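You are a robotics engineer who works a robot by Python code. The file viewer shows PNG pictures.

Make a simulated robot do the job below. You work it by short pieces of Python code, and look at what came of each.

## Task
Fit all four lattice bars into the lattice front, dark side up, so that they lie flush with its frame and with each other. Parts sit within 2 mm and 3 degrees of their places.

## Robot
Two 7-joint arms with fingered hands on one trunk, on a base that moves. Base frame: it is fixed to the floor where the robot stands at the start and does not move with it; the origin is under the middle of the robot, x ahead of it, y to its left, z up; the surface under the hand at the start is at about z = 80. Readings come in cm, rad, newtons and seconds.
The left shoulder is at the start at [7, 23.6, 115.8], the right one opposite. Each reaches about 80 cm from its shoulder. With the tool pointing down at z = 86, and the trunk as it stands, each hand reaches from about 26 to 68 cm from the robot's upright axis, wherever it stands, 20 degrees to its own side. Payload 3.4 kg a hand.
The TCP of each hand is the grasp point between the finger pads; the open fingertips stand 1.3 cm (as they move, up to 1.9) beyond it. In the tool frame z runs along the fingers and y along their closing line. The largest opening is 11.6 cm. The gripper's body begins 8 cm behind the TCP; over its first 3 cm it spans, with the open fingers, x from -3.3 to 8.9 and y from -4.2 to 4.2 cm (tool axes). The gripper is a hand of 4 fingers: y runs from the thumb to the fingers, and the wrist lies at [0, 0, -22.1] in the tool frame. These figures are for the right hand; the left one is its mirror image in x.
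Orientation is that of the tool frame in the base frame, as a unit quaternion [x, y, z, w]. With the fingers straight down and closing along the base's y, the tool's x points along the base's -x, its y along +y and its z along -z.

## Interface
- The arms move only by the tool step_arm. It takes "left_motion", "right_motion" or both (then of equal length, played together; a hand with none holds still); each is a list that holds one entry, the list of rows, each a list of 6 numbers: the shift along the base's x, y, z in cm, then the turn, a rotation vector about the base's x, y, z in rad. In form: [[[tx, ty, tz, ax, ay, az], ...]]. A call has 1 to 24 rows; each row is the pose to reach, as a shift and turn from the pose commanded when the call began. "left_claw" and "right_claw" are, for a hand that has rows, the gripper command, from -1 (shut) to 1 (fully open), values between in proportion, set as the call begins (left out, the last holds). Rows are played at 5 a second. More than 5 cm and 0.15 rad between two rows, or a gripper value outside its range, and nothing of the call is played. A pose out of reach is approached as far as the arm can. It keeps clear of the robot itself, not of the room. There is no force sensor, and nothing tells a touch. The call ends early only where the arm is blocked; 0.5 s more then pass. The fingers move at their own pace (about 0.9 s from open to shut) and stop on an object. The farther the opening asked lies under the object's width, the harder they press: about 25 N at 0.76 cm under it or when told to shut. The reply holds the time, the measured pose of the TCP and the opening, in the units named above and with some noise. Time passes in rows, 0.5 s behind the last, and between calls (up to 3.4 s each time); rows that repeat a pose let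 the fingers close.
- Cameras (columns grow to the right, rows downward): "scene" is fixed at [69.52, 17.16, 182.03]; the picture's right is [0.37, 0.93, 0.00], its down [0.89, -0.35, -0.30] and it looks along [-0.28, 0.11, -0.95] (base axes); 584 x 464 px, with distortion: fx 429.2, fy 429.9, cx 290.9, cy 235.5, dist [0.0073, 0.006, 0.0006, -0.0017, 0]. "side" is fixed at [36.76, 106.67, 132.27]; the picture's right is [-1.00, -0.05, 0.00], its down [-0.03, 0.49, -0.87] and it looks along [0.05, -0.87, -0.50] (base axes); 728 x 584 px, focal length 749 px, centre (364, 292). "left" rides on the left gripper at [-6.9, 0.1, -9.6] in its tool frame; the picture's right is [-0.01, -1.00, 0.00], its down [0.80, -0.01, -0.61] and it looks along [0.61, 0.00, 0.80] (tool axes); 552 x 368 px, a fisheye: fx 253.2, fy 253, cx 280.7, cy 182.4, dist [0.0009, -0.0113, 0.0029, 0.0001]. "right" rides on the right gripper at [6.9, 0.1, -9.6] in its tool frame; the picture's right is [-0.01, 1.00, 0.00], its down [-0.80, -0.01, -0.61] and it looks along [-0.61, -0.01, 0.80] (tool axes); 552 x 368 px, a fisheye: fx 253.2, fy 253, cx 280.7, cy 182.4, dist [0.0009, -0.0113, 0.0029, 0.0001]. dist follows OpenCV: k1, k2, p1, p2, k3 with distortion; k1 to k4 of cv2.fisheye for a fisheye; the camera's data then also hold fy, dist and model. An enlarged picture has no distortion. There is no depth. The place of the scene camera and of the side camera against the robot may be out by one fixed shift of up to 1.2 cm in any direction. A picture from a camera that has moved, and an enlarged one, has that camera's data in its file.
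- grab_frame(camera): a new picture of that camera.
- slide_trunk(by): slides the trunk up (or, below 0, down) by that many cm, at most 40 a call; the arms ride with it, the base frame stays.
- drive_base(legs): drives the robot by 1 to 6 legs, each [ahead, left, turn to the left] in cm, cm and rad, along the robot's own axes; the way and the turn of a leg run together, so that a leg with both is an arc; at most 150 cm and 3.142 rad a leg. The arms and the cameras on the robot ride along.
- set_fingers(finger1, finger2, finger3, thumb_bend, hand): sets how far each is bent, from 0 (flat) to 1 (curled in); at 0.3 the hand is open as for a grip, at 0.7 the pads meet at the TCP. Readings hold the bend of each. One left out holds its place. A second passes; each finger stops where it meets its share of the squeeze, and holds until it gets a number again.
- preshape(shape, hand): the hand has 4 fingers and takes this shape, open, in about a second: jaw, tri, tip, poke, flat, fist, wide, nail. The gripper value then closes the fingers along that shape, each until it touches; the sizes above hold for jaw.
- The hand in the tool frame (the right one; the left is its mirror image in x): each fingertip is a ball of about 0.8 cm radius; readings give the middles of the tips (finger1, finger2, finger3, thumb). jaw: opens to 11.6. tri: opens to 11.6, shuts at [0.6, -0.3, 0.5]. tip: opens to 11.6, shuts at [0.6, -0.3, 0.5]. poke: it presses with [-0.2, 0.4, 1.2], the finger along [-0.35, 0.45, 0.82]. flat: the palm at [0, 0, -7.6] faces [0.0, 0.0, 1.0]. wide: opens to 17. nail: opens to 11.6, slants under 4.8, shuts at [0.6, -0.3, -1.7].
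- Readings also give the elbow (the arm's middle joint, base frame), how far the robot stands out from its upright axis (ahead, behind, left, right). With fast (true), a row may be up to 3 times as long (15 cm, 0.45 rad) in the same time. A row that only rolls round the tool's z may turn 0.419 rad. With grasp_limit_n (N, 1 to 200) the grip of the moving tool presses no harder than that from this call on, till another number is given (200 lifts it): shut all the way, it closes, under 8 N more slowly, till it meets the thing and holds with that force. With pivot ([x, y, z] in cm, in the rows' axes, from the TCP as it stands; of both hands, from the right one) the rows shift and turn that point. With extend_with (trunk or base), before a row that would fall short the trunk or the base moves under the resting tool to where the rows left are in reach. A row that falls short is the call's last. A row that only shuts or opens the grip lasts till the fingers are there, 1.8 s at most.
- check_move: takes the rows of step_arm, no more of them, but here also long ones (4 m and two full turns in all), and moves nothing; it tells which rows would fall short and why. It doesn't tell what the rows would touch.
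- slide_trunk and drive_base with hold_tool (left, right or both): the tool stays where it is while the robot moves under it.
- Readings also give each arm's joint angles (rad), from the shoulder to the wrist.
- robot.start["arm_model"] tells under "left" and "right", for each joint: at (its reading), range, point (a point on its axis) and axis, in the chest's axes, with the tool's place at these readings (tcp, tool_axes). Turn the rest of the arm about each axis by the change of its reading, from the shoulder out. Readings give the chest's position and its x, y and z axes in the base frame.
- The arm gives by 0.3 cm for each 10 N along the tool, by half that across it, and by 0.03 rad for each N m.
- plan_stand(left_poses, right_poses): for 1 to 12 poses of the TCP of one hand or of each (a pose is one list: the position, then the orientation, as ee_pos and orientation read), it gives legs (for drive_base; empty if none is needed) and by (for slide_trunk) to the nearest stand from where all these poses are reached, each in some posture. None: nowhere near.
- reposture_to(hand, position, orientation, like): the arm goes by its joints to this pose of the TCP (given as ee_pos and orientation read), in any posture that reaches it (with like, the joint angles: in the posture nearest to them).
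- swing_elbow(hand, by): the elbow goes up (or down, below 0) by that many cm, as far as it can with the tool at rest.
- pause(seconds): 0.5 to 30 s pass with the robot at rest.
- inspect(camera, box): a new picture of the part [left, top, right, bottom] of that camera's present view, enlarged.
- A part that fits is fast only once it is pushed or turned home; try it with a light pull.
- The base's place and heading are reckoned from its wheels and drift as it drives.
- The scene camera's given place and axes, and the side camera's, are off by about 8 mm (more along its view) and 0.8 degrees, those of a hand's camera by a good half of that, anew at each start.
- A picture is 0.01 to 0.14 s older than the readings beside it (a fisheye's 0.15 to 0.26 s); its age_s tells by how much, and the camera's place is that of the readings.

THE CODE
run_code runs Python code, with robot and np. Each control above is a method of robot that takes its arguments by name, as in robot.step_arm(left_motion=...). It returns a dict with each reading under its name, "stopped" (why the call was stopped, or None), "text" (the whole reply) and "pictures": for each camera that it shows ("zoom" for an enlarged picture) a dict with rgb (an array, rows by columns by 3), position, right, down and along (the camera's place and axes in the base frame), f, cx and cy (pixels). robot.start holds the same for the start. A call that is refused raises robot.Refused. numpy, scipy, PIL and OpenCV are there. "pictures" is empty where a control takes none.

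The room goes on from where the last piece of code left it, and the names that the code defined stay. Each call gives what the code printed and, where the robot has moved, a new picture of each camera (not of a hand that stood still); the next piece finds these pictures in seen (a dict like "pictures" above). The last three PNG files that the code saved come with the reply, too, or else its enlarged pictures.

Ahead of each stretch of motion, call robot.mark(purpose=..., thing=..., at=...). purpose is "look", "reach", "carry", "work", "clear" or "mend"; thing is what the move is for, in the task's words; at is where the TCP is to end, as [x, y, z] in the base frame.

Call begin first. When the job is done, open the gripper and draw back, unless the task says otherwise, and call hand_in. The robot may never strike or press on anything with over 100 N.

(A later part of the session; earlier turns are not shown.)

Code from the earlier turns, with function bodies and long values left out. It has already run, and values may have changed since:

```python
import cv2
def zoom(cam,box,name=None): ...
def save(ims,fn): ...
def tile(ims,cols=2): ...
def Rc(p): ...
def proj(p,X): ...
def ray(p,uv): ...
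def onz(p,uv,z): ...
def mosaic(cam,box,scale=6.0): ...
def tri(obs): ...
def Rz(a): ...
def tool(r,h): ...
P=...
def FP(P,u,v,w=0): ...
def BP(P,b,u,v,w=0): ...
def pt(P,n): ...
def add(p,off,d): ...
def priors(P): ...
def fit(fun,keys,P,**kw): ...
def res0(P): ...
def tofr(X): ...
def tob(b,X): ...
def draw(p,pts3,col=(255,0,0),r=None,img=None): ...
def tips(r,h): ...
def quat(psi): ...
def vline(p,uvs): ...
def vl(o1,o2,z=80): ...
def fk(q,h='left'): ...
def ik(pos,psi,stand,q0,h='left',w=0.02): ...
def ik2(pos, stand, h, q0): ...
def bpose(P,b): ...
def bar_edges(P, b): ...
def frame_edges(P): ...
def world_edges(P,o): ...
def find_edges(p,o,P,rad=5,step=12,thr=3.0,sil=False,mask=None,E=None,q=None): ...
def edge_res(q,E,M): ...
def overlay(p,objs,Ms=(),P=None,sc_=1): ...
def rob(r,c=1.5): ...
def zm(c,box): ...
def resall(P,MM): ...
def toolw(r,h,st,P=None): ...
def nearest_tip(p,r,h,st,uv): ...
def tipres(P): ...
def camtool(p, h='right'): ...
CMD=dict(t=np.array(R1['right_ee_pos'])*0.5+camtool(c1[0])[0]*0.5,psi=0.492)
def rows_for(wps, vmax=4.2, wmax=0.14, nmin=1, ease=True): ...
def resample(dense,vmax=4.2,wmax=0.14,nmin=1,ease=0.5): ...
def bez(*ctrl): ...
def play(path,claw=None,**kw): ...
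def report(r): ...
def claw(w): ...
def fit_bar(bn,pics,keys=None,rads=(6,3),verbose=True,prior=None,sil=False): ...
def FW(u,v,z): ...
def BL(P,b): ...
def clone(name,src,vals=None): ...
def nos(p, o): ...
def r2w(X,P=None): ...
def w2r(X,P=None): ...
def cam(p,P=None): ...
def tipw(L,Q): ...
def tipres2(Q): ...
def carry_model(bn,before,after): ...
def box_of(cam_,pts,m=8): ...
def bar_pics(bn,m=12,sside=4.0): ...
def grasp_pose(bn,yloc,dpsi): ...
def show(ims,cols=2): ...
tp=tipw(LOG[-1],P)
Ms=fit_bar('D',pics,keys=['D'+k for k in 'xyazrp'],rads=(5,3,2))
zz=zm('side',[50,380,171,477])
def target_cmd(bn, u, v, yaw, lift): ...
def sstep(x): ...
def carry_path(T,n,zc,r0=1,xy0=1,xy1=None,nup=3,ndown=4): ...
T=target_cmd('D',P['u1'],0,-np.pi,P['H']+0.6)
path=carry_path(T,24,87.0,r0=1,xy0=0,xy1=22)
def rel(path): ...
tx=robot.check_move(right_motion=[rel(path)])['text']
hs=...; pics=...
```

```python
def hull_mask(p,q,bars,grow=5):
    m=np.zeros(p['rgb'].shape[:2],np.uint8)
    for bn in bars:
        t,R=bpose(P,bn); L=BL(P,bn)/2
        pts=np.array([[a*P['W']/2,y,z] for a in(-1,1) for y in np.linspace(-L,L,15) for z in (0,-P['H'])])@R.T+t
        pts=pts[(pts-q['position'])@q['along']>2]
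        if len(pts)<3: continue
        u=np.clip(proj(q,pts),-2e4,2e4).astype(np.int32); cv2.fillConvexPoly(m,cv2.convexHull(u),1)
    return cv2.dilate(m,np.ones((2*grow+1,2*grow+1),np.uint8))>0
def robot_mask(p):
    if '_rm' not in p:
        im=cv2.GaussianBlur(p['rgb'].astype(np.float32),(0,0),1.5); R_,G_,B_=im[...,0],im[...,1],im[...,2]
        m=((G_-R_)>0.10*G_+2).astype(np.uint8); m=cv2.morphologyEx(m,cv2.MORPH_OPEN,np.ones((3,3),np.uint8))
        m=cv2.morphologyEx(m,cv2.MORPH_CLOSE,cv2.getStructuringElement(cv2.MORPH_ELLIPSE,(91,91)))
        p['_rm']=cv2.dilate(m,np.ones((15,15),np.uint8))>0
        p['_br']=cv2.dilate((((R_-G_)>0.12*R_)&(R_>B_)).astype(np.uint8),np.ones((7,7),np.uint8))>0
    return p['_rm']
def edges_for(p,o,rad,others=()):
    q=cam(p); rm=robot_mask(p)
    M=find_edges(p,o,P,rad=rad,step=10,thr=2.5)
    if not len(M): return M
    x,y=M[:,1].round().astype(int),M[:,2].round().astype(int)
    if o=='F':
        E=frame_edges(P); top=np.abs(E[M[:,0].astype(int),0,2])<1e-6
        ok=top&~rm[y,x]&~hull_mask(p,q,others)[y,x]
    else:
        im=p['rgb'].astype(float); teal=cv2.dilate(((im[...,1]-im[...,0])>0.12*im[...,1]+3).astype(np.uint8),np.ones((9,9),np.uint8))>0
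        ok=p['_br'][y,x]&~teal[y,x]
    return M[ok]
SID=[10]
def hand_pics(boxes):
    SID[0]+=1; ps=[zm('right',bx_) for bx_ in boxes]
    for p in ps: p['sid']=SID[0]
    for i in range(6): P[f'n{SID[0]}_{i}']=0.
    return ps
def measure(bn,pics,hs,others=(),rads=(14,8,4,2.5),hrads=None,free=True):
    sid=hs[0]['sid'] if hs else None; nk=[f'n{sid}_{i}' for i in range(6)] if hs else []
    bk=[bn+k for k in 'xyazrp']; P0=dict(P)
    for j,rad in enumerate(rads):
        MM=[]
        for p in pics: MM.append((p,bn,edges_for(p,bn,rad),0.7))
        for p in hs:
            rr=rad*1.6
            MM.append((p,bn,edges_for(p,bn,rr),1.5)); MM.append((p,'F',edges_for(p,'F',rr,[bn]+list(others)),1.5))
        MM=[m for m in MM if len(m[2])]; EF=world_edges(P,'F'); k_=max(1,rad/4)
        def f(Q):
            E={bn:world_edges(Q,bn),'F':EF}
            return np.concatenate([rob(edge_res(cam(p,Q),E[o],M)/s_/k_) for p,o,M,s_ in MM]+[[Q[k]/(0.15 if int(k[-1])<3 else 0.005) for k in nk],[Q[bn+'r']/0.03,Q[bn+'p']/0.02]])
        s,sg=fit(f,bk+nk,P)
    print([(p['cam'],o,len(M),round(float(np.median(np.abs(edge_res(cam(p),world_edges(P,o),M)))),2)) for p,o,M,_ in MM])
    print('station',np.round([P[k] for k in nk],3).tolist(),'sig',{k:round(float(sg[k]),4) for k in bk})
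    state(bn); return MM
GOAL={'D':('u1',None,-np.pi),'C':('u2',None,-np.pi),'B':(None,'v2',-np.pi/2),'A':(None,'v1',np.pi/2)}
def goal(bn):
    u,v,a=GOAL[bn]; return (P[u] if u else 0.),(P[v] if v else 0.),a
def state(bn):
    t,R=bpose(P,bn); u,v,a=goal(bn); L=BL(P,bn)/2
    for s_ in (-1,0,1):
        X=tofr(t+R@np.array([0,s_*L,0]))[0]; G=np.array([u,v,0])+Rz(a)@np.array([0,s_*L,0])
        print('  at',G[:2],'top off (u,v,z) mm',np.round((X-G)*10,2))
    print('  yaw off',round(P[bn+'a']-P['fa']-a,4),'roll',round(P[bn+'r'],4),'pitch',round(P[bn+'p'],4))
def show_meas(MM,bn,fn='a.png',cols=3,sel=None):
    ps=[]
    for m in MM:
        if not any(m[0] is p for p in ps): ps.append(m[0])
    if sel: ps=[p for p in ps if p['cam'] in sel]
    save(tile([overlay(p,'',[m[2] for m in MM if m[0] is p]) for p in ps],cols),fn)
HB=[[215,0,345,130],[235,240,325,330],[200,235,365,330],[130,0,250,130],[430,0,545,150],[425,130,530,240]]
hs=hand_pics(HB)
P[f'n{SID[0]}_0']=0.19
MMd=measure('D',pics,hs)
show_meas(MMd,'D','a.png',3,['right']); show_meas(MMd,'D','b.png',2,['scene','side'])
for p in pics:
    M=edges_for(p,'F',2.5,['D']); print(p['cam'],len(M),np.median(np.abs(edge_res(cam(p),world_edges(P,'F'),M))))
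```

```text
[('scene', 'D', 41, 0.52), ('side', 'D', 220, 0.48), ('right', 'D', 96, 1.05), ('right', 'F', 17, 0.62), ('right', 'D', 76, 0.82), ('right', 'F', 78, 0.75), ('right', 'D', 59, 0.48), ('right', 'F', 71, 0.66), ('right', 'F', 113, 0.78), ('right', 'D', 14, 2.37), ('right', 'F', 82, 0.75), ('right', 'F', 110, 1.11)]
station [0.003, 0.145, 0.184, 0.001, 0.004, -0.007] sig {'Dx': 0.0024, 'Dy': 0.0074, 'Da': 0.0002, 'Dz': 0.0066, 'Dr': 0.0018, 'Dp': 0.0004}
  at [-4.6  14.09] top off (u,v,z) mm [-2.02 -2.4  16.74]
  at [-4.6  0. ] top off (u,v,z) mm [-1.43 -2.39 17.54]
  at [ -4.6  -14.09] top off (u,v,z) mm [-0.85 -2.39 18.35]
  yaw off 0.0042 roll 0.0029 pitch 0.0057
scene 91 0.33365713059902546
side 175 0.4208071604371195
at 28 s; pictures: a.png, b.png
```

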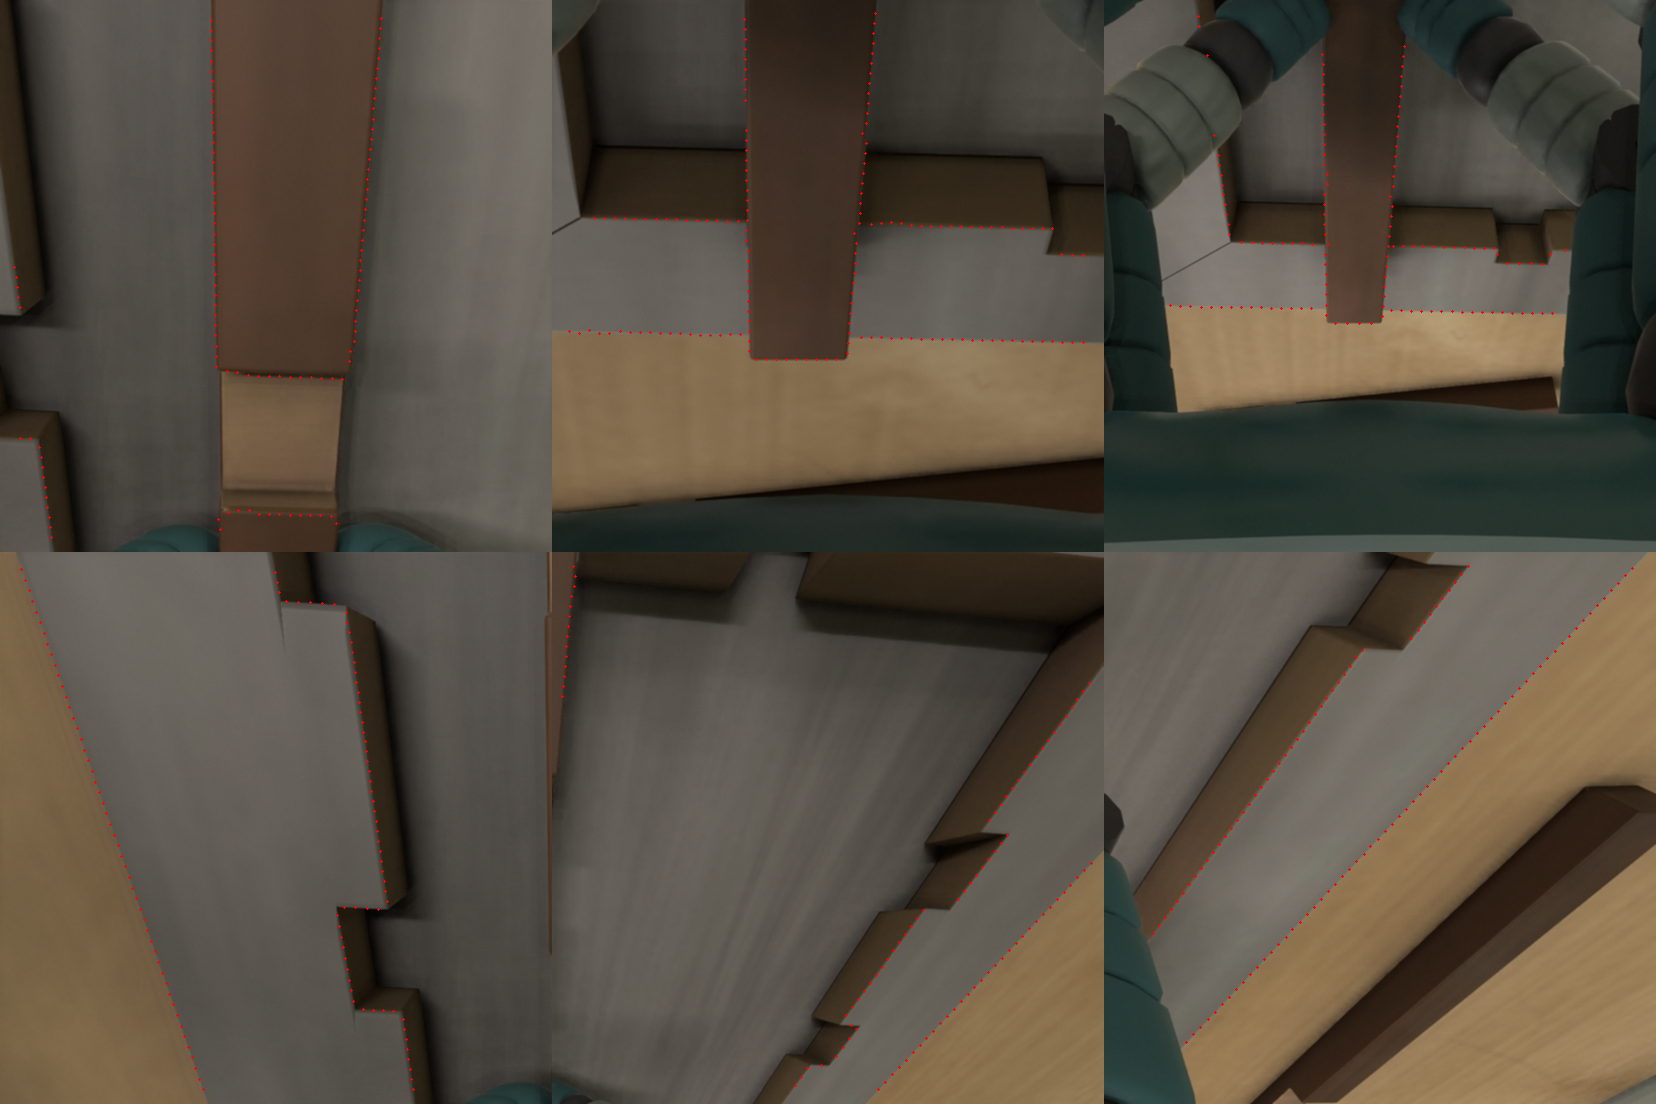

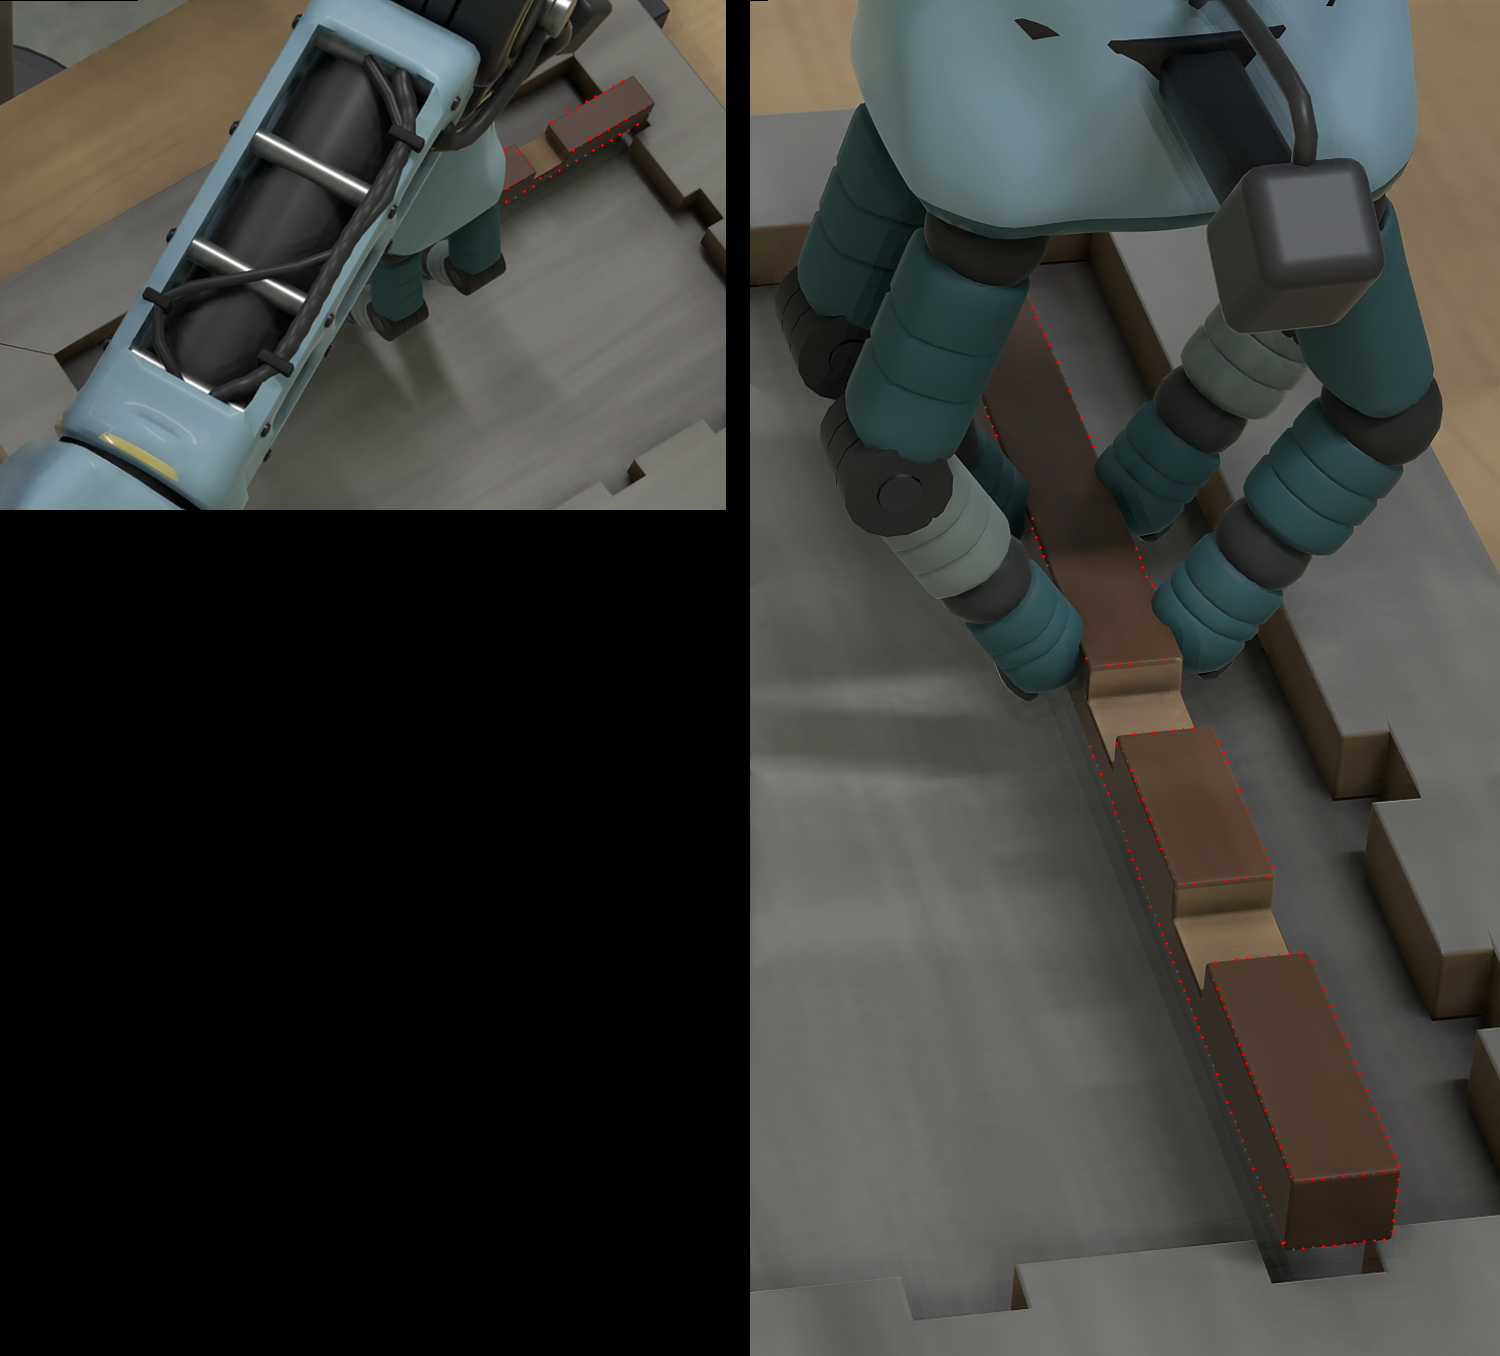

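```python
def goto_bar(bn,top,claw_=None,n=None,du=0.,dv=0.,dyaw=0.,**kw):
    u,v,a=goal(bn); T=target_cmd(bn,u+du,v+dv,a+dyaw,top); before=np.r_[CMD['t'],CMD['psi']]
    r=play(resample(bez(T),vmax=0.5,wmax=0.05,nmin=n or 2,ease=0),claw=claw_,**kw); carry_model(bn,before,T); return r
def look(bn,others=(),hb=None,rads=(6,3,2.5)):
    global pics,hs,MMd
    pics=bar_pics(bn,sside=6.0); old=SID[0]; hs=hand_pics(hb or HB)
    # start the hand camera's pose from the frame alone
    nk=[f'n{SID[0]}_{i}' for i in range(6)]; EF=world_edges(P,'F')
    for rad in (24,12,6):
        Ms=[(p,edges_for(p,'F',rad,[bn]+list(others))) for p in hs]; Ms=[m for m in Ms if len(m[1])]
        fit(lambda Q:np.concatenate([rob(edge_res(cam(p,Q),EF,M)/(rad/4)) for p,M in Ms]+[[Q[k]/(0.15 if int(k[-1])<3 else 0.005) for k in nk]]),nk,P)
    MMd=measure(bn,pics,hs,others,rads=rads)
r=goto_bar('D',P['H']+0.2)
look('D')
```

```text
cmd [30.29 45.86 84.75] -1.3646 | read-cmd [-0.13 -0.05  0.07] [-0.003, 0.003, 0.005] open 1.3
   joints [0.991, 0.515, -1.456, 2.318, 1.079, -1.77, 2.004] elbow [46.28, 20.2, 102.5] chest [5.0, 37.52, 115.9] tips [[1.85, 1.31, 0.38], [-1.91, 1.3, 0.53], [-1.95, -1.35, 0.46], [1.88, -1.24, 0.41]]
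[('scene', 'D', 39, 0.17), ('side', 'D', 224, 0.17), ('right', 'D', 93, 1.19), ('right', 'F', 9, 0.3), ('right', 'D', 69, 1.36), ('right', 'F', 95, 0.67), ('right', 'D', 58, 0.67), ('right', 'F', 75, 0.31), ('right', 'F', 109, 0.19), ('right', 'D', 8, 1.87), ('right', 'F', 82, 0.3), ('right', 'F', 116, 0.16)]
station [0.041, 0.241, 0.153, 0.001, 0.002, -0.001] sig {'Dx': 0.0022, 'Dy': 0.0077, 'Da': 0.0002, 'Dz': 0.0072, 'Dr': 0.0017, 'Dp': 0.0005}
  at [-4.6  14.09] top off (u,v,z) mm [-1.11  0.26 15.27]
  at [-4.6  0. ] top off (u,v,z) mm [-0.12  0.27 15.45]
  at [ -4.6  -14.09] top off (u,v,z) mm [ 0.86  0.27 15.63]
  yaw off 0.007 roll 0.0088 pitch 0.0013
at 29 s; pictures: scene, side, 191_zoom.png, 192_zoom.png, 193_zoom.png
```

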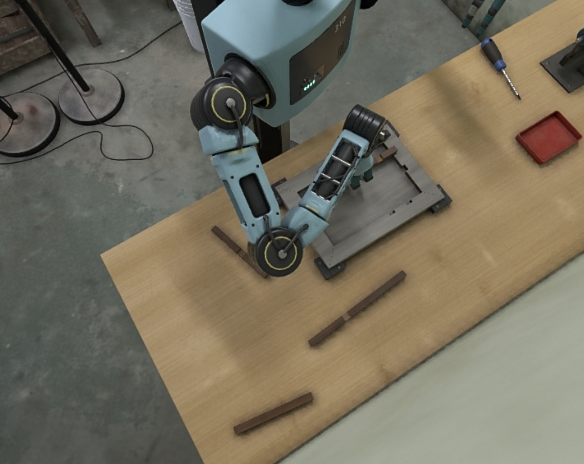

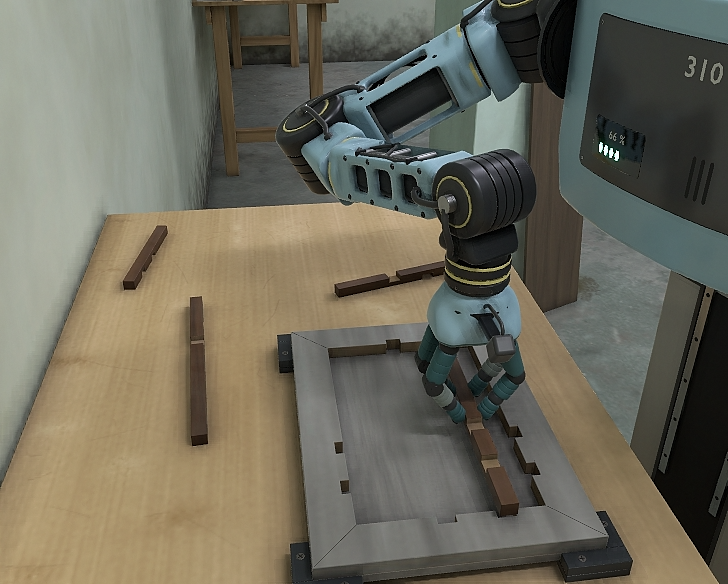

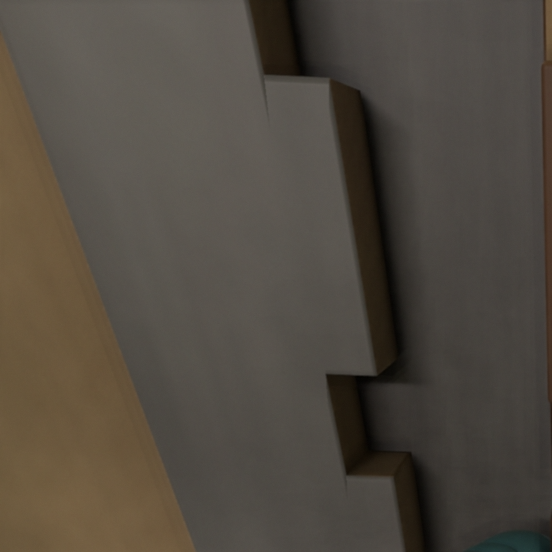

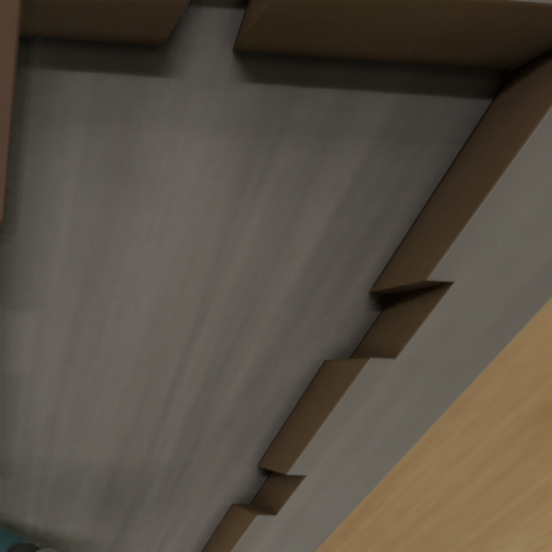

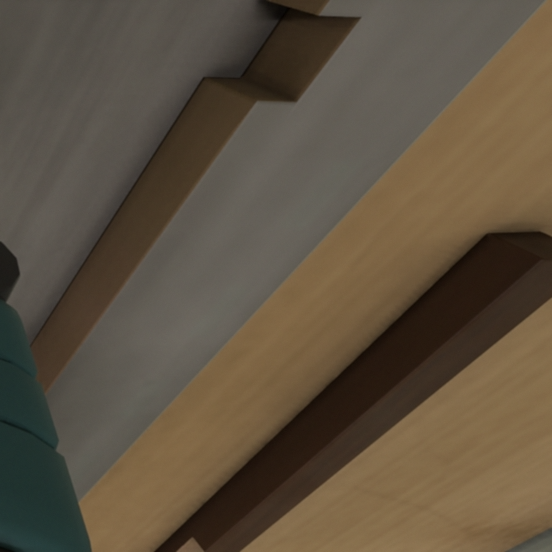

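```python
r=goto_bar('D',P['H']+0.11)
look('D')
def closeups(bn,fn='a.png'):
    t,R=bpose(P,bn); L=BL(P,bn)/2; ims=[]
    for p in pics+hs[1:2]:
        q=cam(p); ov=p['rgb']
        for s_ in (-1,1):
            X=t+R@np.array([0,s_*L,-P['H']/2])
            if (X-q['position'])@q['along']<2: continue
            u=proj(q,X)[0]; hw=int(1.9*q['f']/((X-q['position'])@q['along']))
            if not(0<u[0]<ov.shape[1] and 0<u[1]<ov.shape[0]): continue
            ims.append(cv2.resize(cv2.getRectSubPix(ov,(2*hw,2*hw),(float(u[0]),float(u[1]))),(400,400),interpolation=cv2.INTER_CUBIC))
    save(tile(ims,3),fn)
closeups('D')
```

```text
cmd [30.31 45.84 84.64] -1.3716 | read-cmd [-0.13  0.    0.13] [0.0, 0.0, 0.003] open 1.3
   joints [0.99, 0.518, -1.457, 2.321, 1.07, -1.766, 2.012] elbow [45.91, 19.98, 102.34] chest [5.0, 37.52, 115.9] tips [[1.85, 1.31, 0.38], [-1.91, 1.3, 0.53], [-1.95, -1.35, 0.46], [1.88, -1.24, 0.41]]
[('scene', 'D', 40, 0.19), ('side', 'D', 215, 0.23), ('right', 'D', 95, 1.9), ('right', 'F', 8, 0.9), ('right', 'D', 76, 0.84), ('right', 'F', 94, 0.87), ('right', 'D', 59, 0.37), ('right', 'F', 76, 0.43), ('right', 'F', 107, 0.36), ('right', 'D', 11, 1.82), ('right', 'F', 83, 0.22), ('right', 'F', 114, 0.57)]
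station [-0.121, 0.178, 0.265, -0.004, -0.0, -0.01] sig {'Dx': 0.0021, 'Dy': 0.0073, 'Da': 0.0002, 'Dz': 0.0066, 'Dr': 0.0018, 'Dp': 0.0004}
  at [-4.6  14.09] top off (u,v,z) mm [-0.1   0.38 14.99]
  at [-4.6  0. ] top off (u,v,z) mm [ 0.27  0.38 15.24]
  at [ -4.6  -14.09] top off (u,v,z) mm [ 0.64  0.38 15.49]
  yaw off 0.0026 roll 0.0137 pitch 0.0018
at 30 s; pictures: scene, side, a.png
```

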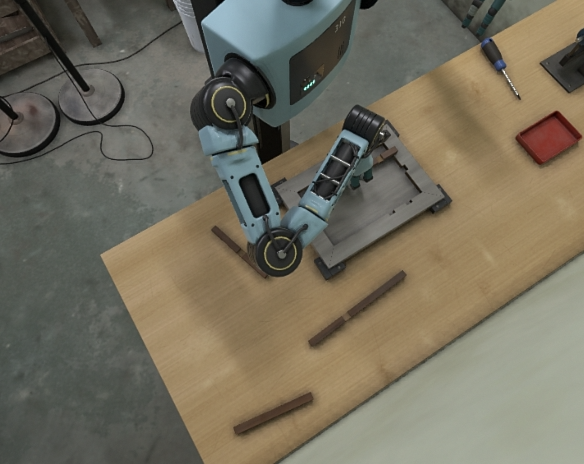

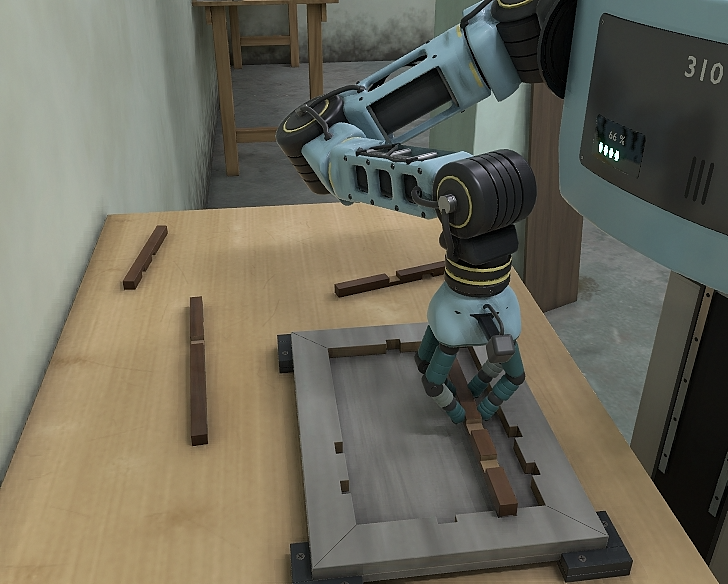

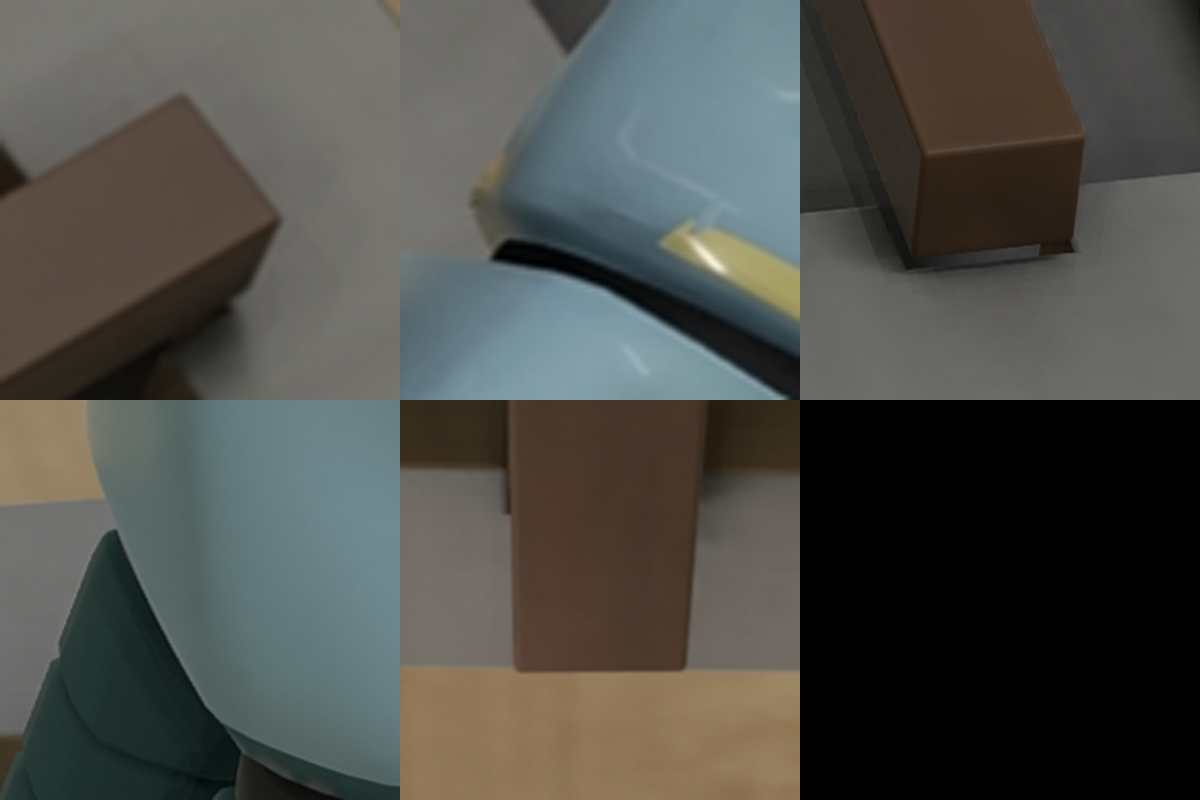

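```python
r=goto_bar('D',P['H']-0.4,n=3,du=-0.012)
look('D',rads=(14,8,4,2.5)); closeups('D')
```

```text
cmd [30.27 45.79 84.05] -1.3742 | read-cmd [-0.14 -0.03  0.15] [0.005, 0.003, -0.001] open 1.31
   joints [0.979, 0.524, -1.468, 2.318, 1.051, -1.754, 2.012] elbow [45.91, 19.91, 101.9] chest [5.0, 37.48, 115.9] tips [[1.85, 1.31, 0.38], [-1.91, 1.3, 0.53], [-1.95, -1.35, 0.46], [1.78, -1.33, 0.43]]
[('scene', 'D', 45, 0.42), ('side', 'D', 211, 0.17), ('right', 'D', 97, 0.48), ('right', 'F', 6, 0.37), ('right', 'D', 74, 1.33), ('right', 'F', 103, 0.75), ('right', 'D', 56, 0.67), ('right', 'F', 85, 0.38), ('right', 'D', 9, 0.3), ('right', 'F', 97, 0.34), ('right', 'D', 8, 0.62), ('right', 'F', 75, 0.23), ('right', 'F', 108, 0.14)]
station [-0.088, 0.116, 0.121, 0.001, 0.005, -0.003] sig {'Dx': 0.002, 'Dy': 0.0064, 'Da': 0.0002, 'Dz': 0.006, 'Dr': 0.0018, 'Dp': 0.0004}
  at [-4.6  14.09] top off (u,v,z) mm [-0.33  0.24 13.21]
  at [-4.6  0. ] top off (u,v,z) mm [-0.2   0.29  9.8 ]
  at [ -4.6  -14.09] top off (u,v,z) mm [-0.07  0.33  6.4 ]
  yaw off 0.0008 roll 0.0151 pitch -0.0241
at 31 s; pictures: scene, right, side, a.png
```

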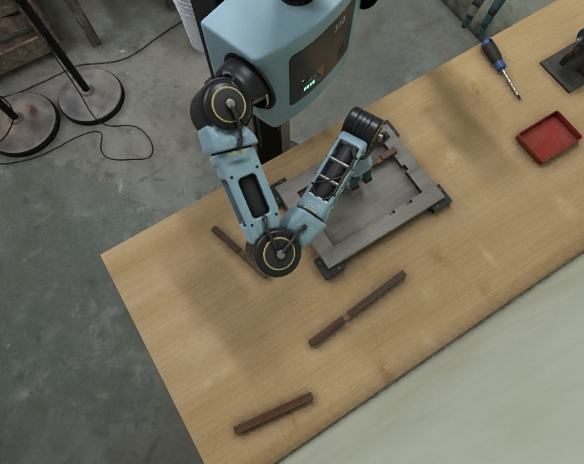

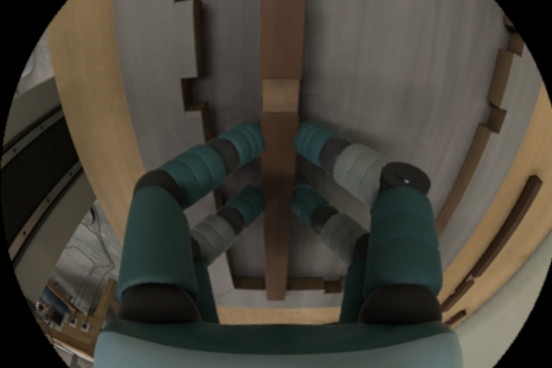

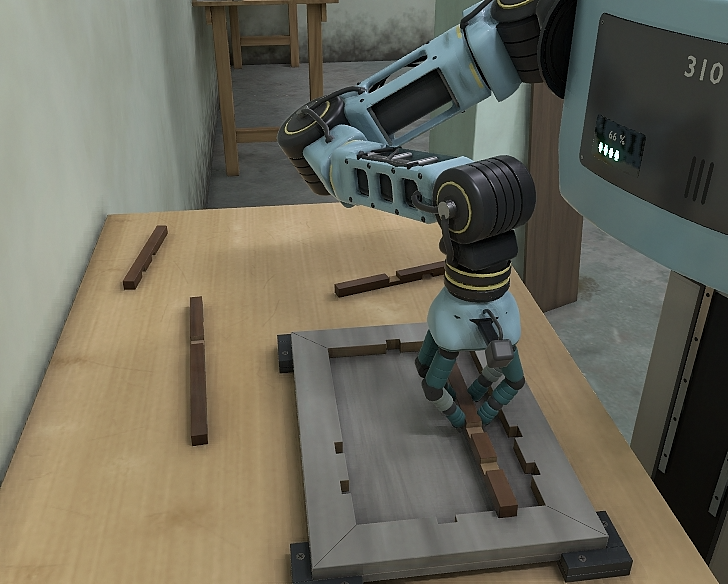

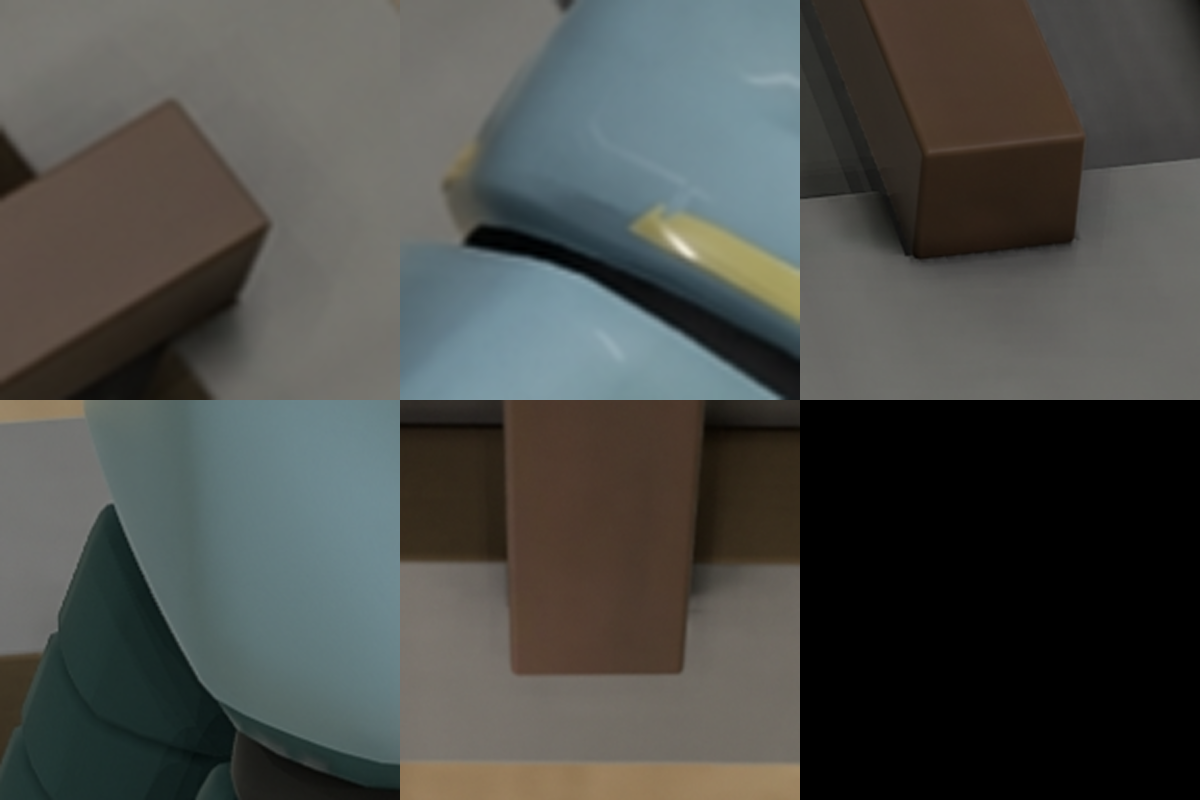

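```python
def nudge(bn,du=0,dv=0,dz=0,dyaw=0,n=2,**kw):
    before=np.r_[CMD['t'],CMD['psi']]; T=before+np.r_[Rz(P['fa']-P['dth'])@np.array([du,dv,dz]),dyaw]
    r=play(resample(bez(T),vmax=0.5,wmax=0.05,nmin=n,ease=0),**kw); carry_model(bn,before,T); return r
r=nudge('D',du=0.015,dv=-0.10,dz=-0.05,dyaw=-0.001)
look('D',rads=(18,10,5,2.5)); closeups('D')
```

```text
cmd [30.31 45.7  84.  ] -1.3752 | read-cmd [-0.07 -0.05  0.  ] [0.004, 0.002, -0.0] open 1.31
   joints [0.977, 0.529, -1.47, 2.32, 1.047, -1.751, 2.011] elbow [45.75, 19.53, 101.87] chest [4.99, 37.51, 115.89] tips [[1.85, 1.31, 0.38], [-1.91, 1.3, 0.53], [-1.95, -1.35, 0.46], [1.78, -1.33, 0.43]]
[('scene', 'D', 45, 0.25), ('side', 'D', 180, 0.22), ('right', 'D', 96, 1.1), ('right', 'F', 5, 0.63), ('right', 'D', 74, 0.88), ('right', 'F', 104, 0.8), ('right', 'D', 58, 0.5), ('right', 'F', 84, 0.37), ('right', 'D', 14, 1.17), ('right', 'F', 93, 0.58), ('right', 'D', 2, 2.67), ('right', 'F', 77, 0.23), ('right', 'F', 103, 0.39)]
station [0.046, 0.088, 0.032, 0.004, -0.0, 0.002] sig {'Dx': 0.0021, 'Dy': 0.0067, 'Da': 0.0002, 'Dz': 0.0065, 'Dr': 0.0021, 'Dp': 0.0005}
  at [-4.6  14.09] top off (u,v,z) mm [ 0.27 -0.69 10.13]
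  at [-4.6  0. ] top off (u,v,z) mm [-0.06 -0.68  8.02]
  at [ -4.6  -14.09] top off (u,v,z) mm [-0.39 -0.66  5.92]
  yaw off -0.0024 roll 0.0077 pitch -0.0149
at 31 s; pictures: scene, side, a.png
```

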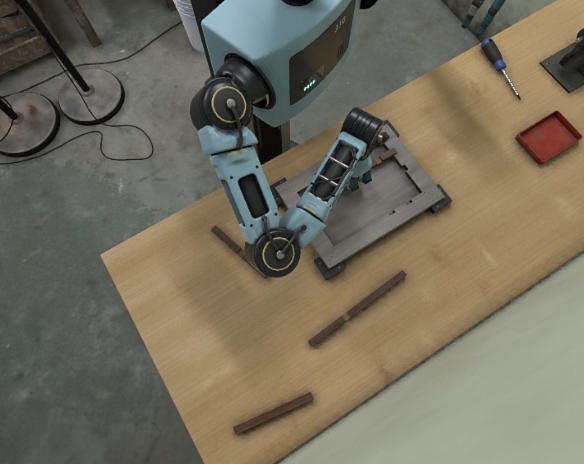

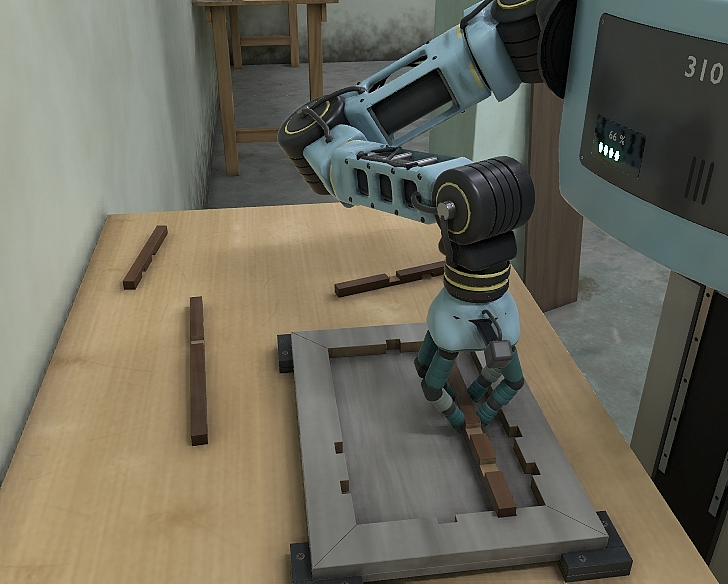

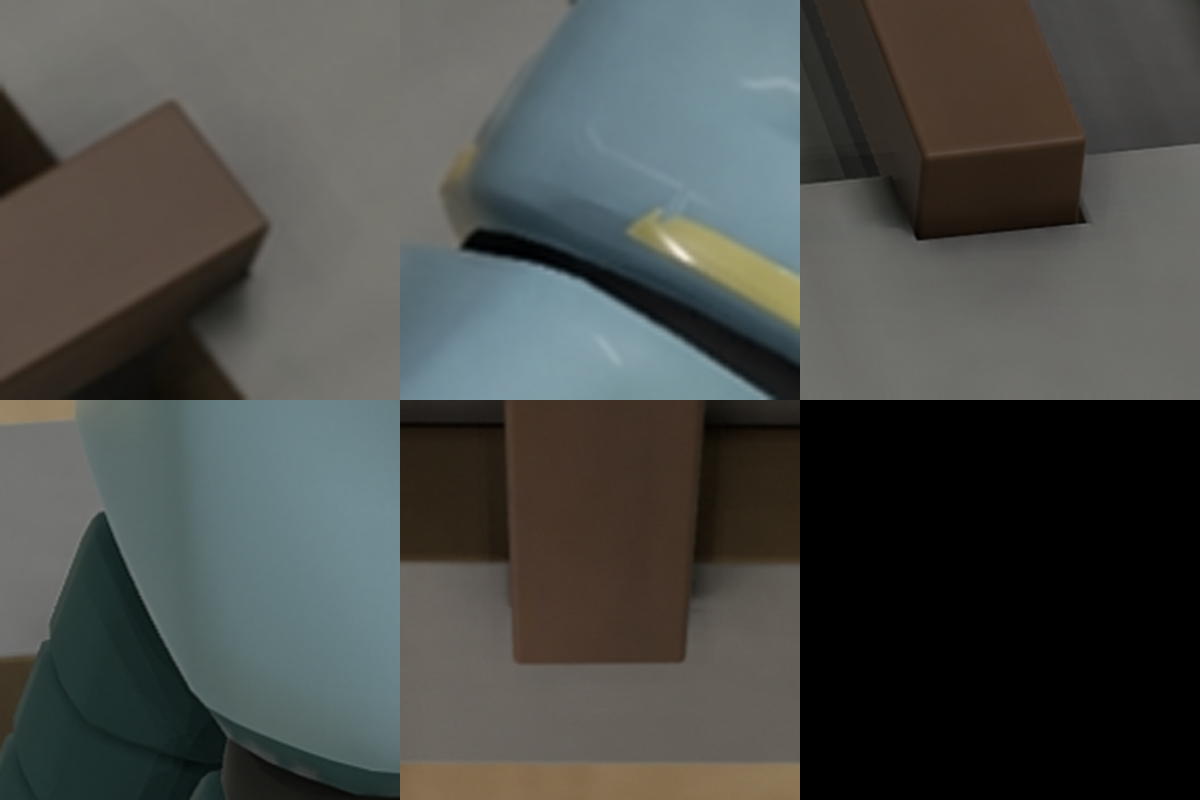

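```python
robot.mark(purpose='work',thing='long lattice bar with two top notches: press it home',at=[float(x) for x in CMD['t']-[0,0,1.0]])
r=nudge('D',dv=0.04,dz=-1.02,dyaw=0.001,n=4)
P.update(Dz=P['fH']-P['H']+0.02,Dp=0.)
look('D',rads=(12,6,2.5)); closeups('D')
```

```text
cmd [30.3  45.74 82.98] -1.3742 | read-cmd [-0.03 -0.01  0.16] [0.0, 0.0, -0.001] open 1.31
   joints [0.965, 0.529, -1.489, 2.302, 1.023, -1.737, 2.002] elbow [45.78, 19.74, 101.64] chest [4.96, 37.5, 115.91] tips [[1.85, 1.31, 0.38], [-1.91, 1.3, 0.53], [-1.95, -1.35, 0.46], [1.78, -1.33, 0.43]]
[('scene', 'D', 34, 0.49), ('side', 'D', 175, 0.25), ('right', 'D', 89, 1.26), ('right', 'D', 79, 1.02), ('right', 'F', 98, 0.74), ('right', 'D', 60, 0.75), ('right', 'F', 84, 0.37), ('right', 'D', 14, 0.93), ('right', 'F', 78, 0.36), ('right', 'D', 3, 0.53), ('right', 'F', 61, 0.47), ('right', 'F', 94, 0.32)]
station [-0.06, 0.152, 0.15, 0.002, 0.002, -0.001] sig {'Dx': 0.002, 'Dy': 0.0068, 'Da': 0.0002, 'Dz': 0.006, 'Dr': 0.0022, 'Dp': 0.0004}
  at [-4.6  14.09] top off (u,v,z) mm [ 0.19  0.16 -0.15]
  at [-4.6  0. ] top off (u,v,z) mm [0.07 0.16 0.05]
  at [ -4.6  -14.09] top off (u,v,z) mm [-0.05  0.16  0.25]
  yaw off -0.0009 roll 0.0125 pitch 0.0014
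at 33 s; pictures: scene, right, side, a.png
```

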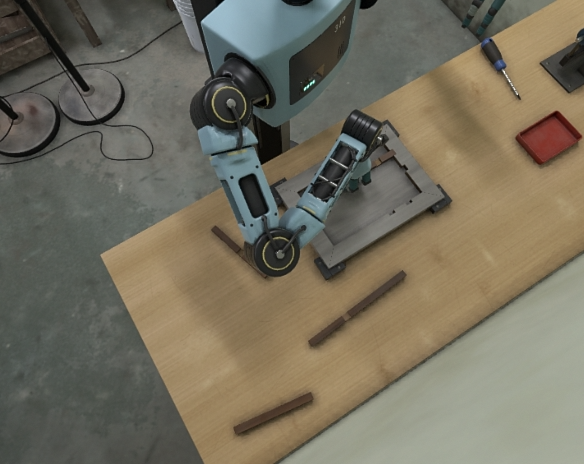

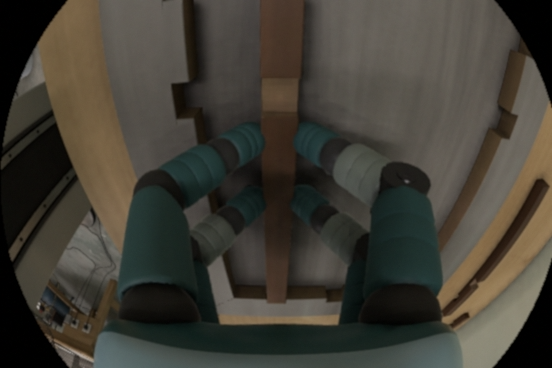

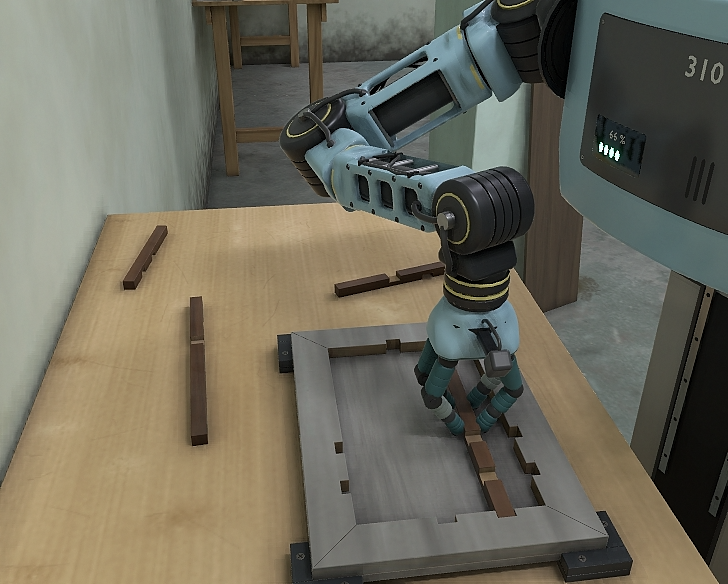

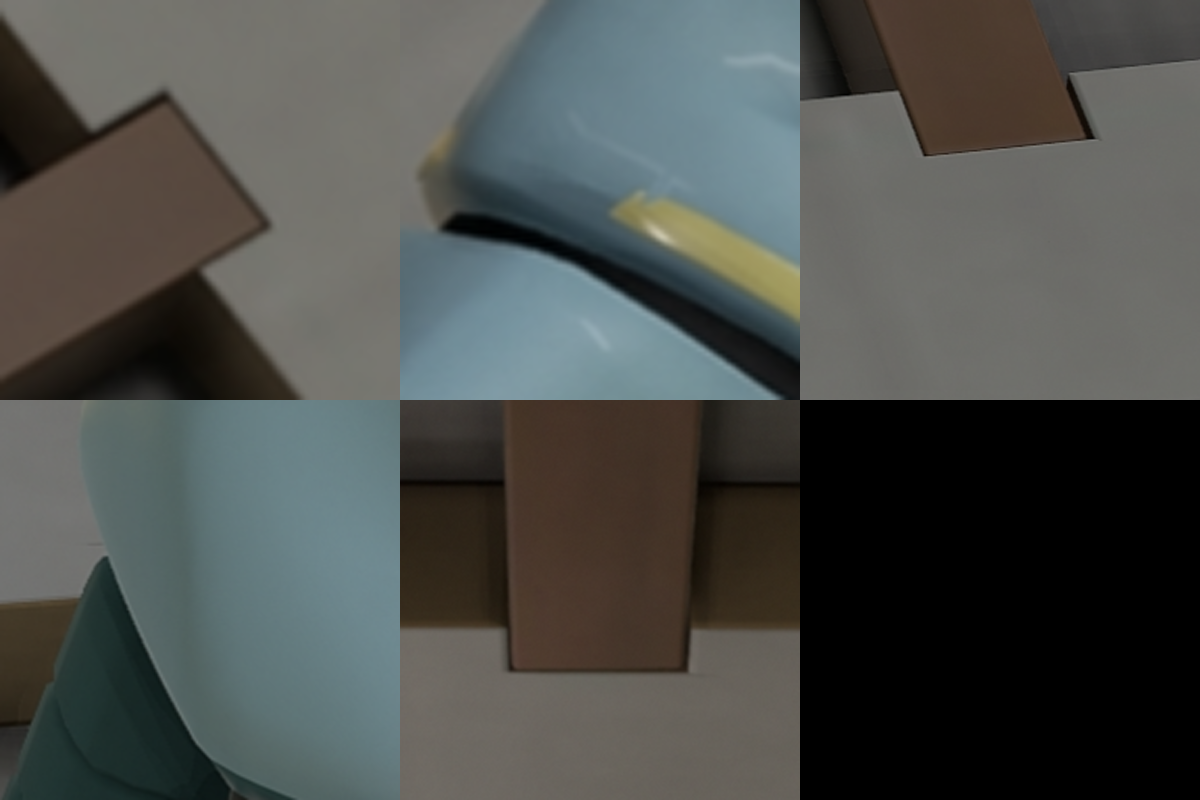

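```python
robot.mark(purpose='clear',thing='long lattice bar with two top notches',at=[float(x) for x in CMD['t']+[0,0,13]])
c0=np.r_[CMD['t'],CMD['psi']]
r=play(np.array([c0]),claw=claw(2.4))
r=robot.slide_trunk(by=13); CMD['t']=CMD['t']+[0,0,13]; report(r)
picsB=bar_pics('B'); Ms=fit_bar('B',picsB,rads=(6,3))
gB=grasp_pose('B',P['u2'],np.pi/2); print(gB)
c0=np.r_[CMD['t'],CMD['psi']]
pathB=resample(bez([c0[0]+6,c0[1]-10,c0[2]-2,c0[3]+0.5],gB+[2,2,10,0],gB+[0,0,3,0]),ease=0.3)
print(len(pathB),robot.check_move(right_motion=[rel(np.vstack([pathB,[gB]]))])['text'])
save(tile([overlay(p,'B') for p in picsB]),'a.png')
```

```text
cmd [30.3  45.74 82.98] -1.3742 | read-cmd [-0.11 -0.11  0.17] [-0.001, -0.002, -0.001] open 2.22
   joints [0.963, 0.527, -1.489, 2.299, 1.023, -1.737, 2.002] elbow [45.47, 19.85, 101.76] chest [4.96, 37.51, 115.9] tips [[1.9, 1.82, 0.41], [-1.9, 1.64, 0.52], [-1.86, -1.73, 0.39], [1.81, -1.76, 0.41]]
cmd [30.3  45.74 95.98] -1.3742 | read-cmd [-0.14 -0.09 -0.01] [-0.002, 0.001, -0.001] open 2.54
   joints [0.965, 0.529, -1.494, 2.299, 1.023, -1.731, 2.0] elbow [45.82, 19.65, 114.57] chest [4.97, 37.48, 128.8] tips [[1.82, 1.95, 0.4], [-1.96, 1.96, 0.41], [-1.86, -2.03, 0.42], [1.8, -1.98, 0.38]]
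B {'Bx': (37.4925, 0.0072), 'By': (14.1756, 0.0048), 'Ba': (-1.1, 0.0006)} [('scene', 71, 0.43), ('side', 91, 0.16)]
[37.9  13.93 81.41  0.46]
18 right hand would fall short: row 7, 8, 9, 10, 11, 12, 13, 14, 15, 16, 17 (row 7: joint 4 at its end (1 is at the shoulder); short by 0.9 cm and 0.052 rad; another posture of the arm reaches the last pose; with extend_with the robot looks for a place from which the rows are in reach)
right fingertips at the last pose, as now bent (base frame): [[35.2, 14.9, 81.0], [38.6, 16.6, 81.0], [40.4, 13.0, 81.0], [37.1, 11.3, 81.0]]
at 36 s; pictures: scene, right, left, side, a.png
```

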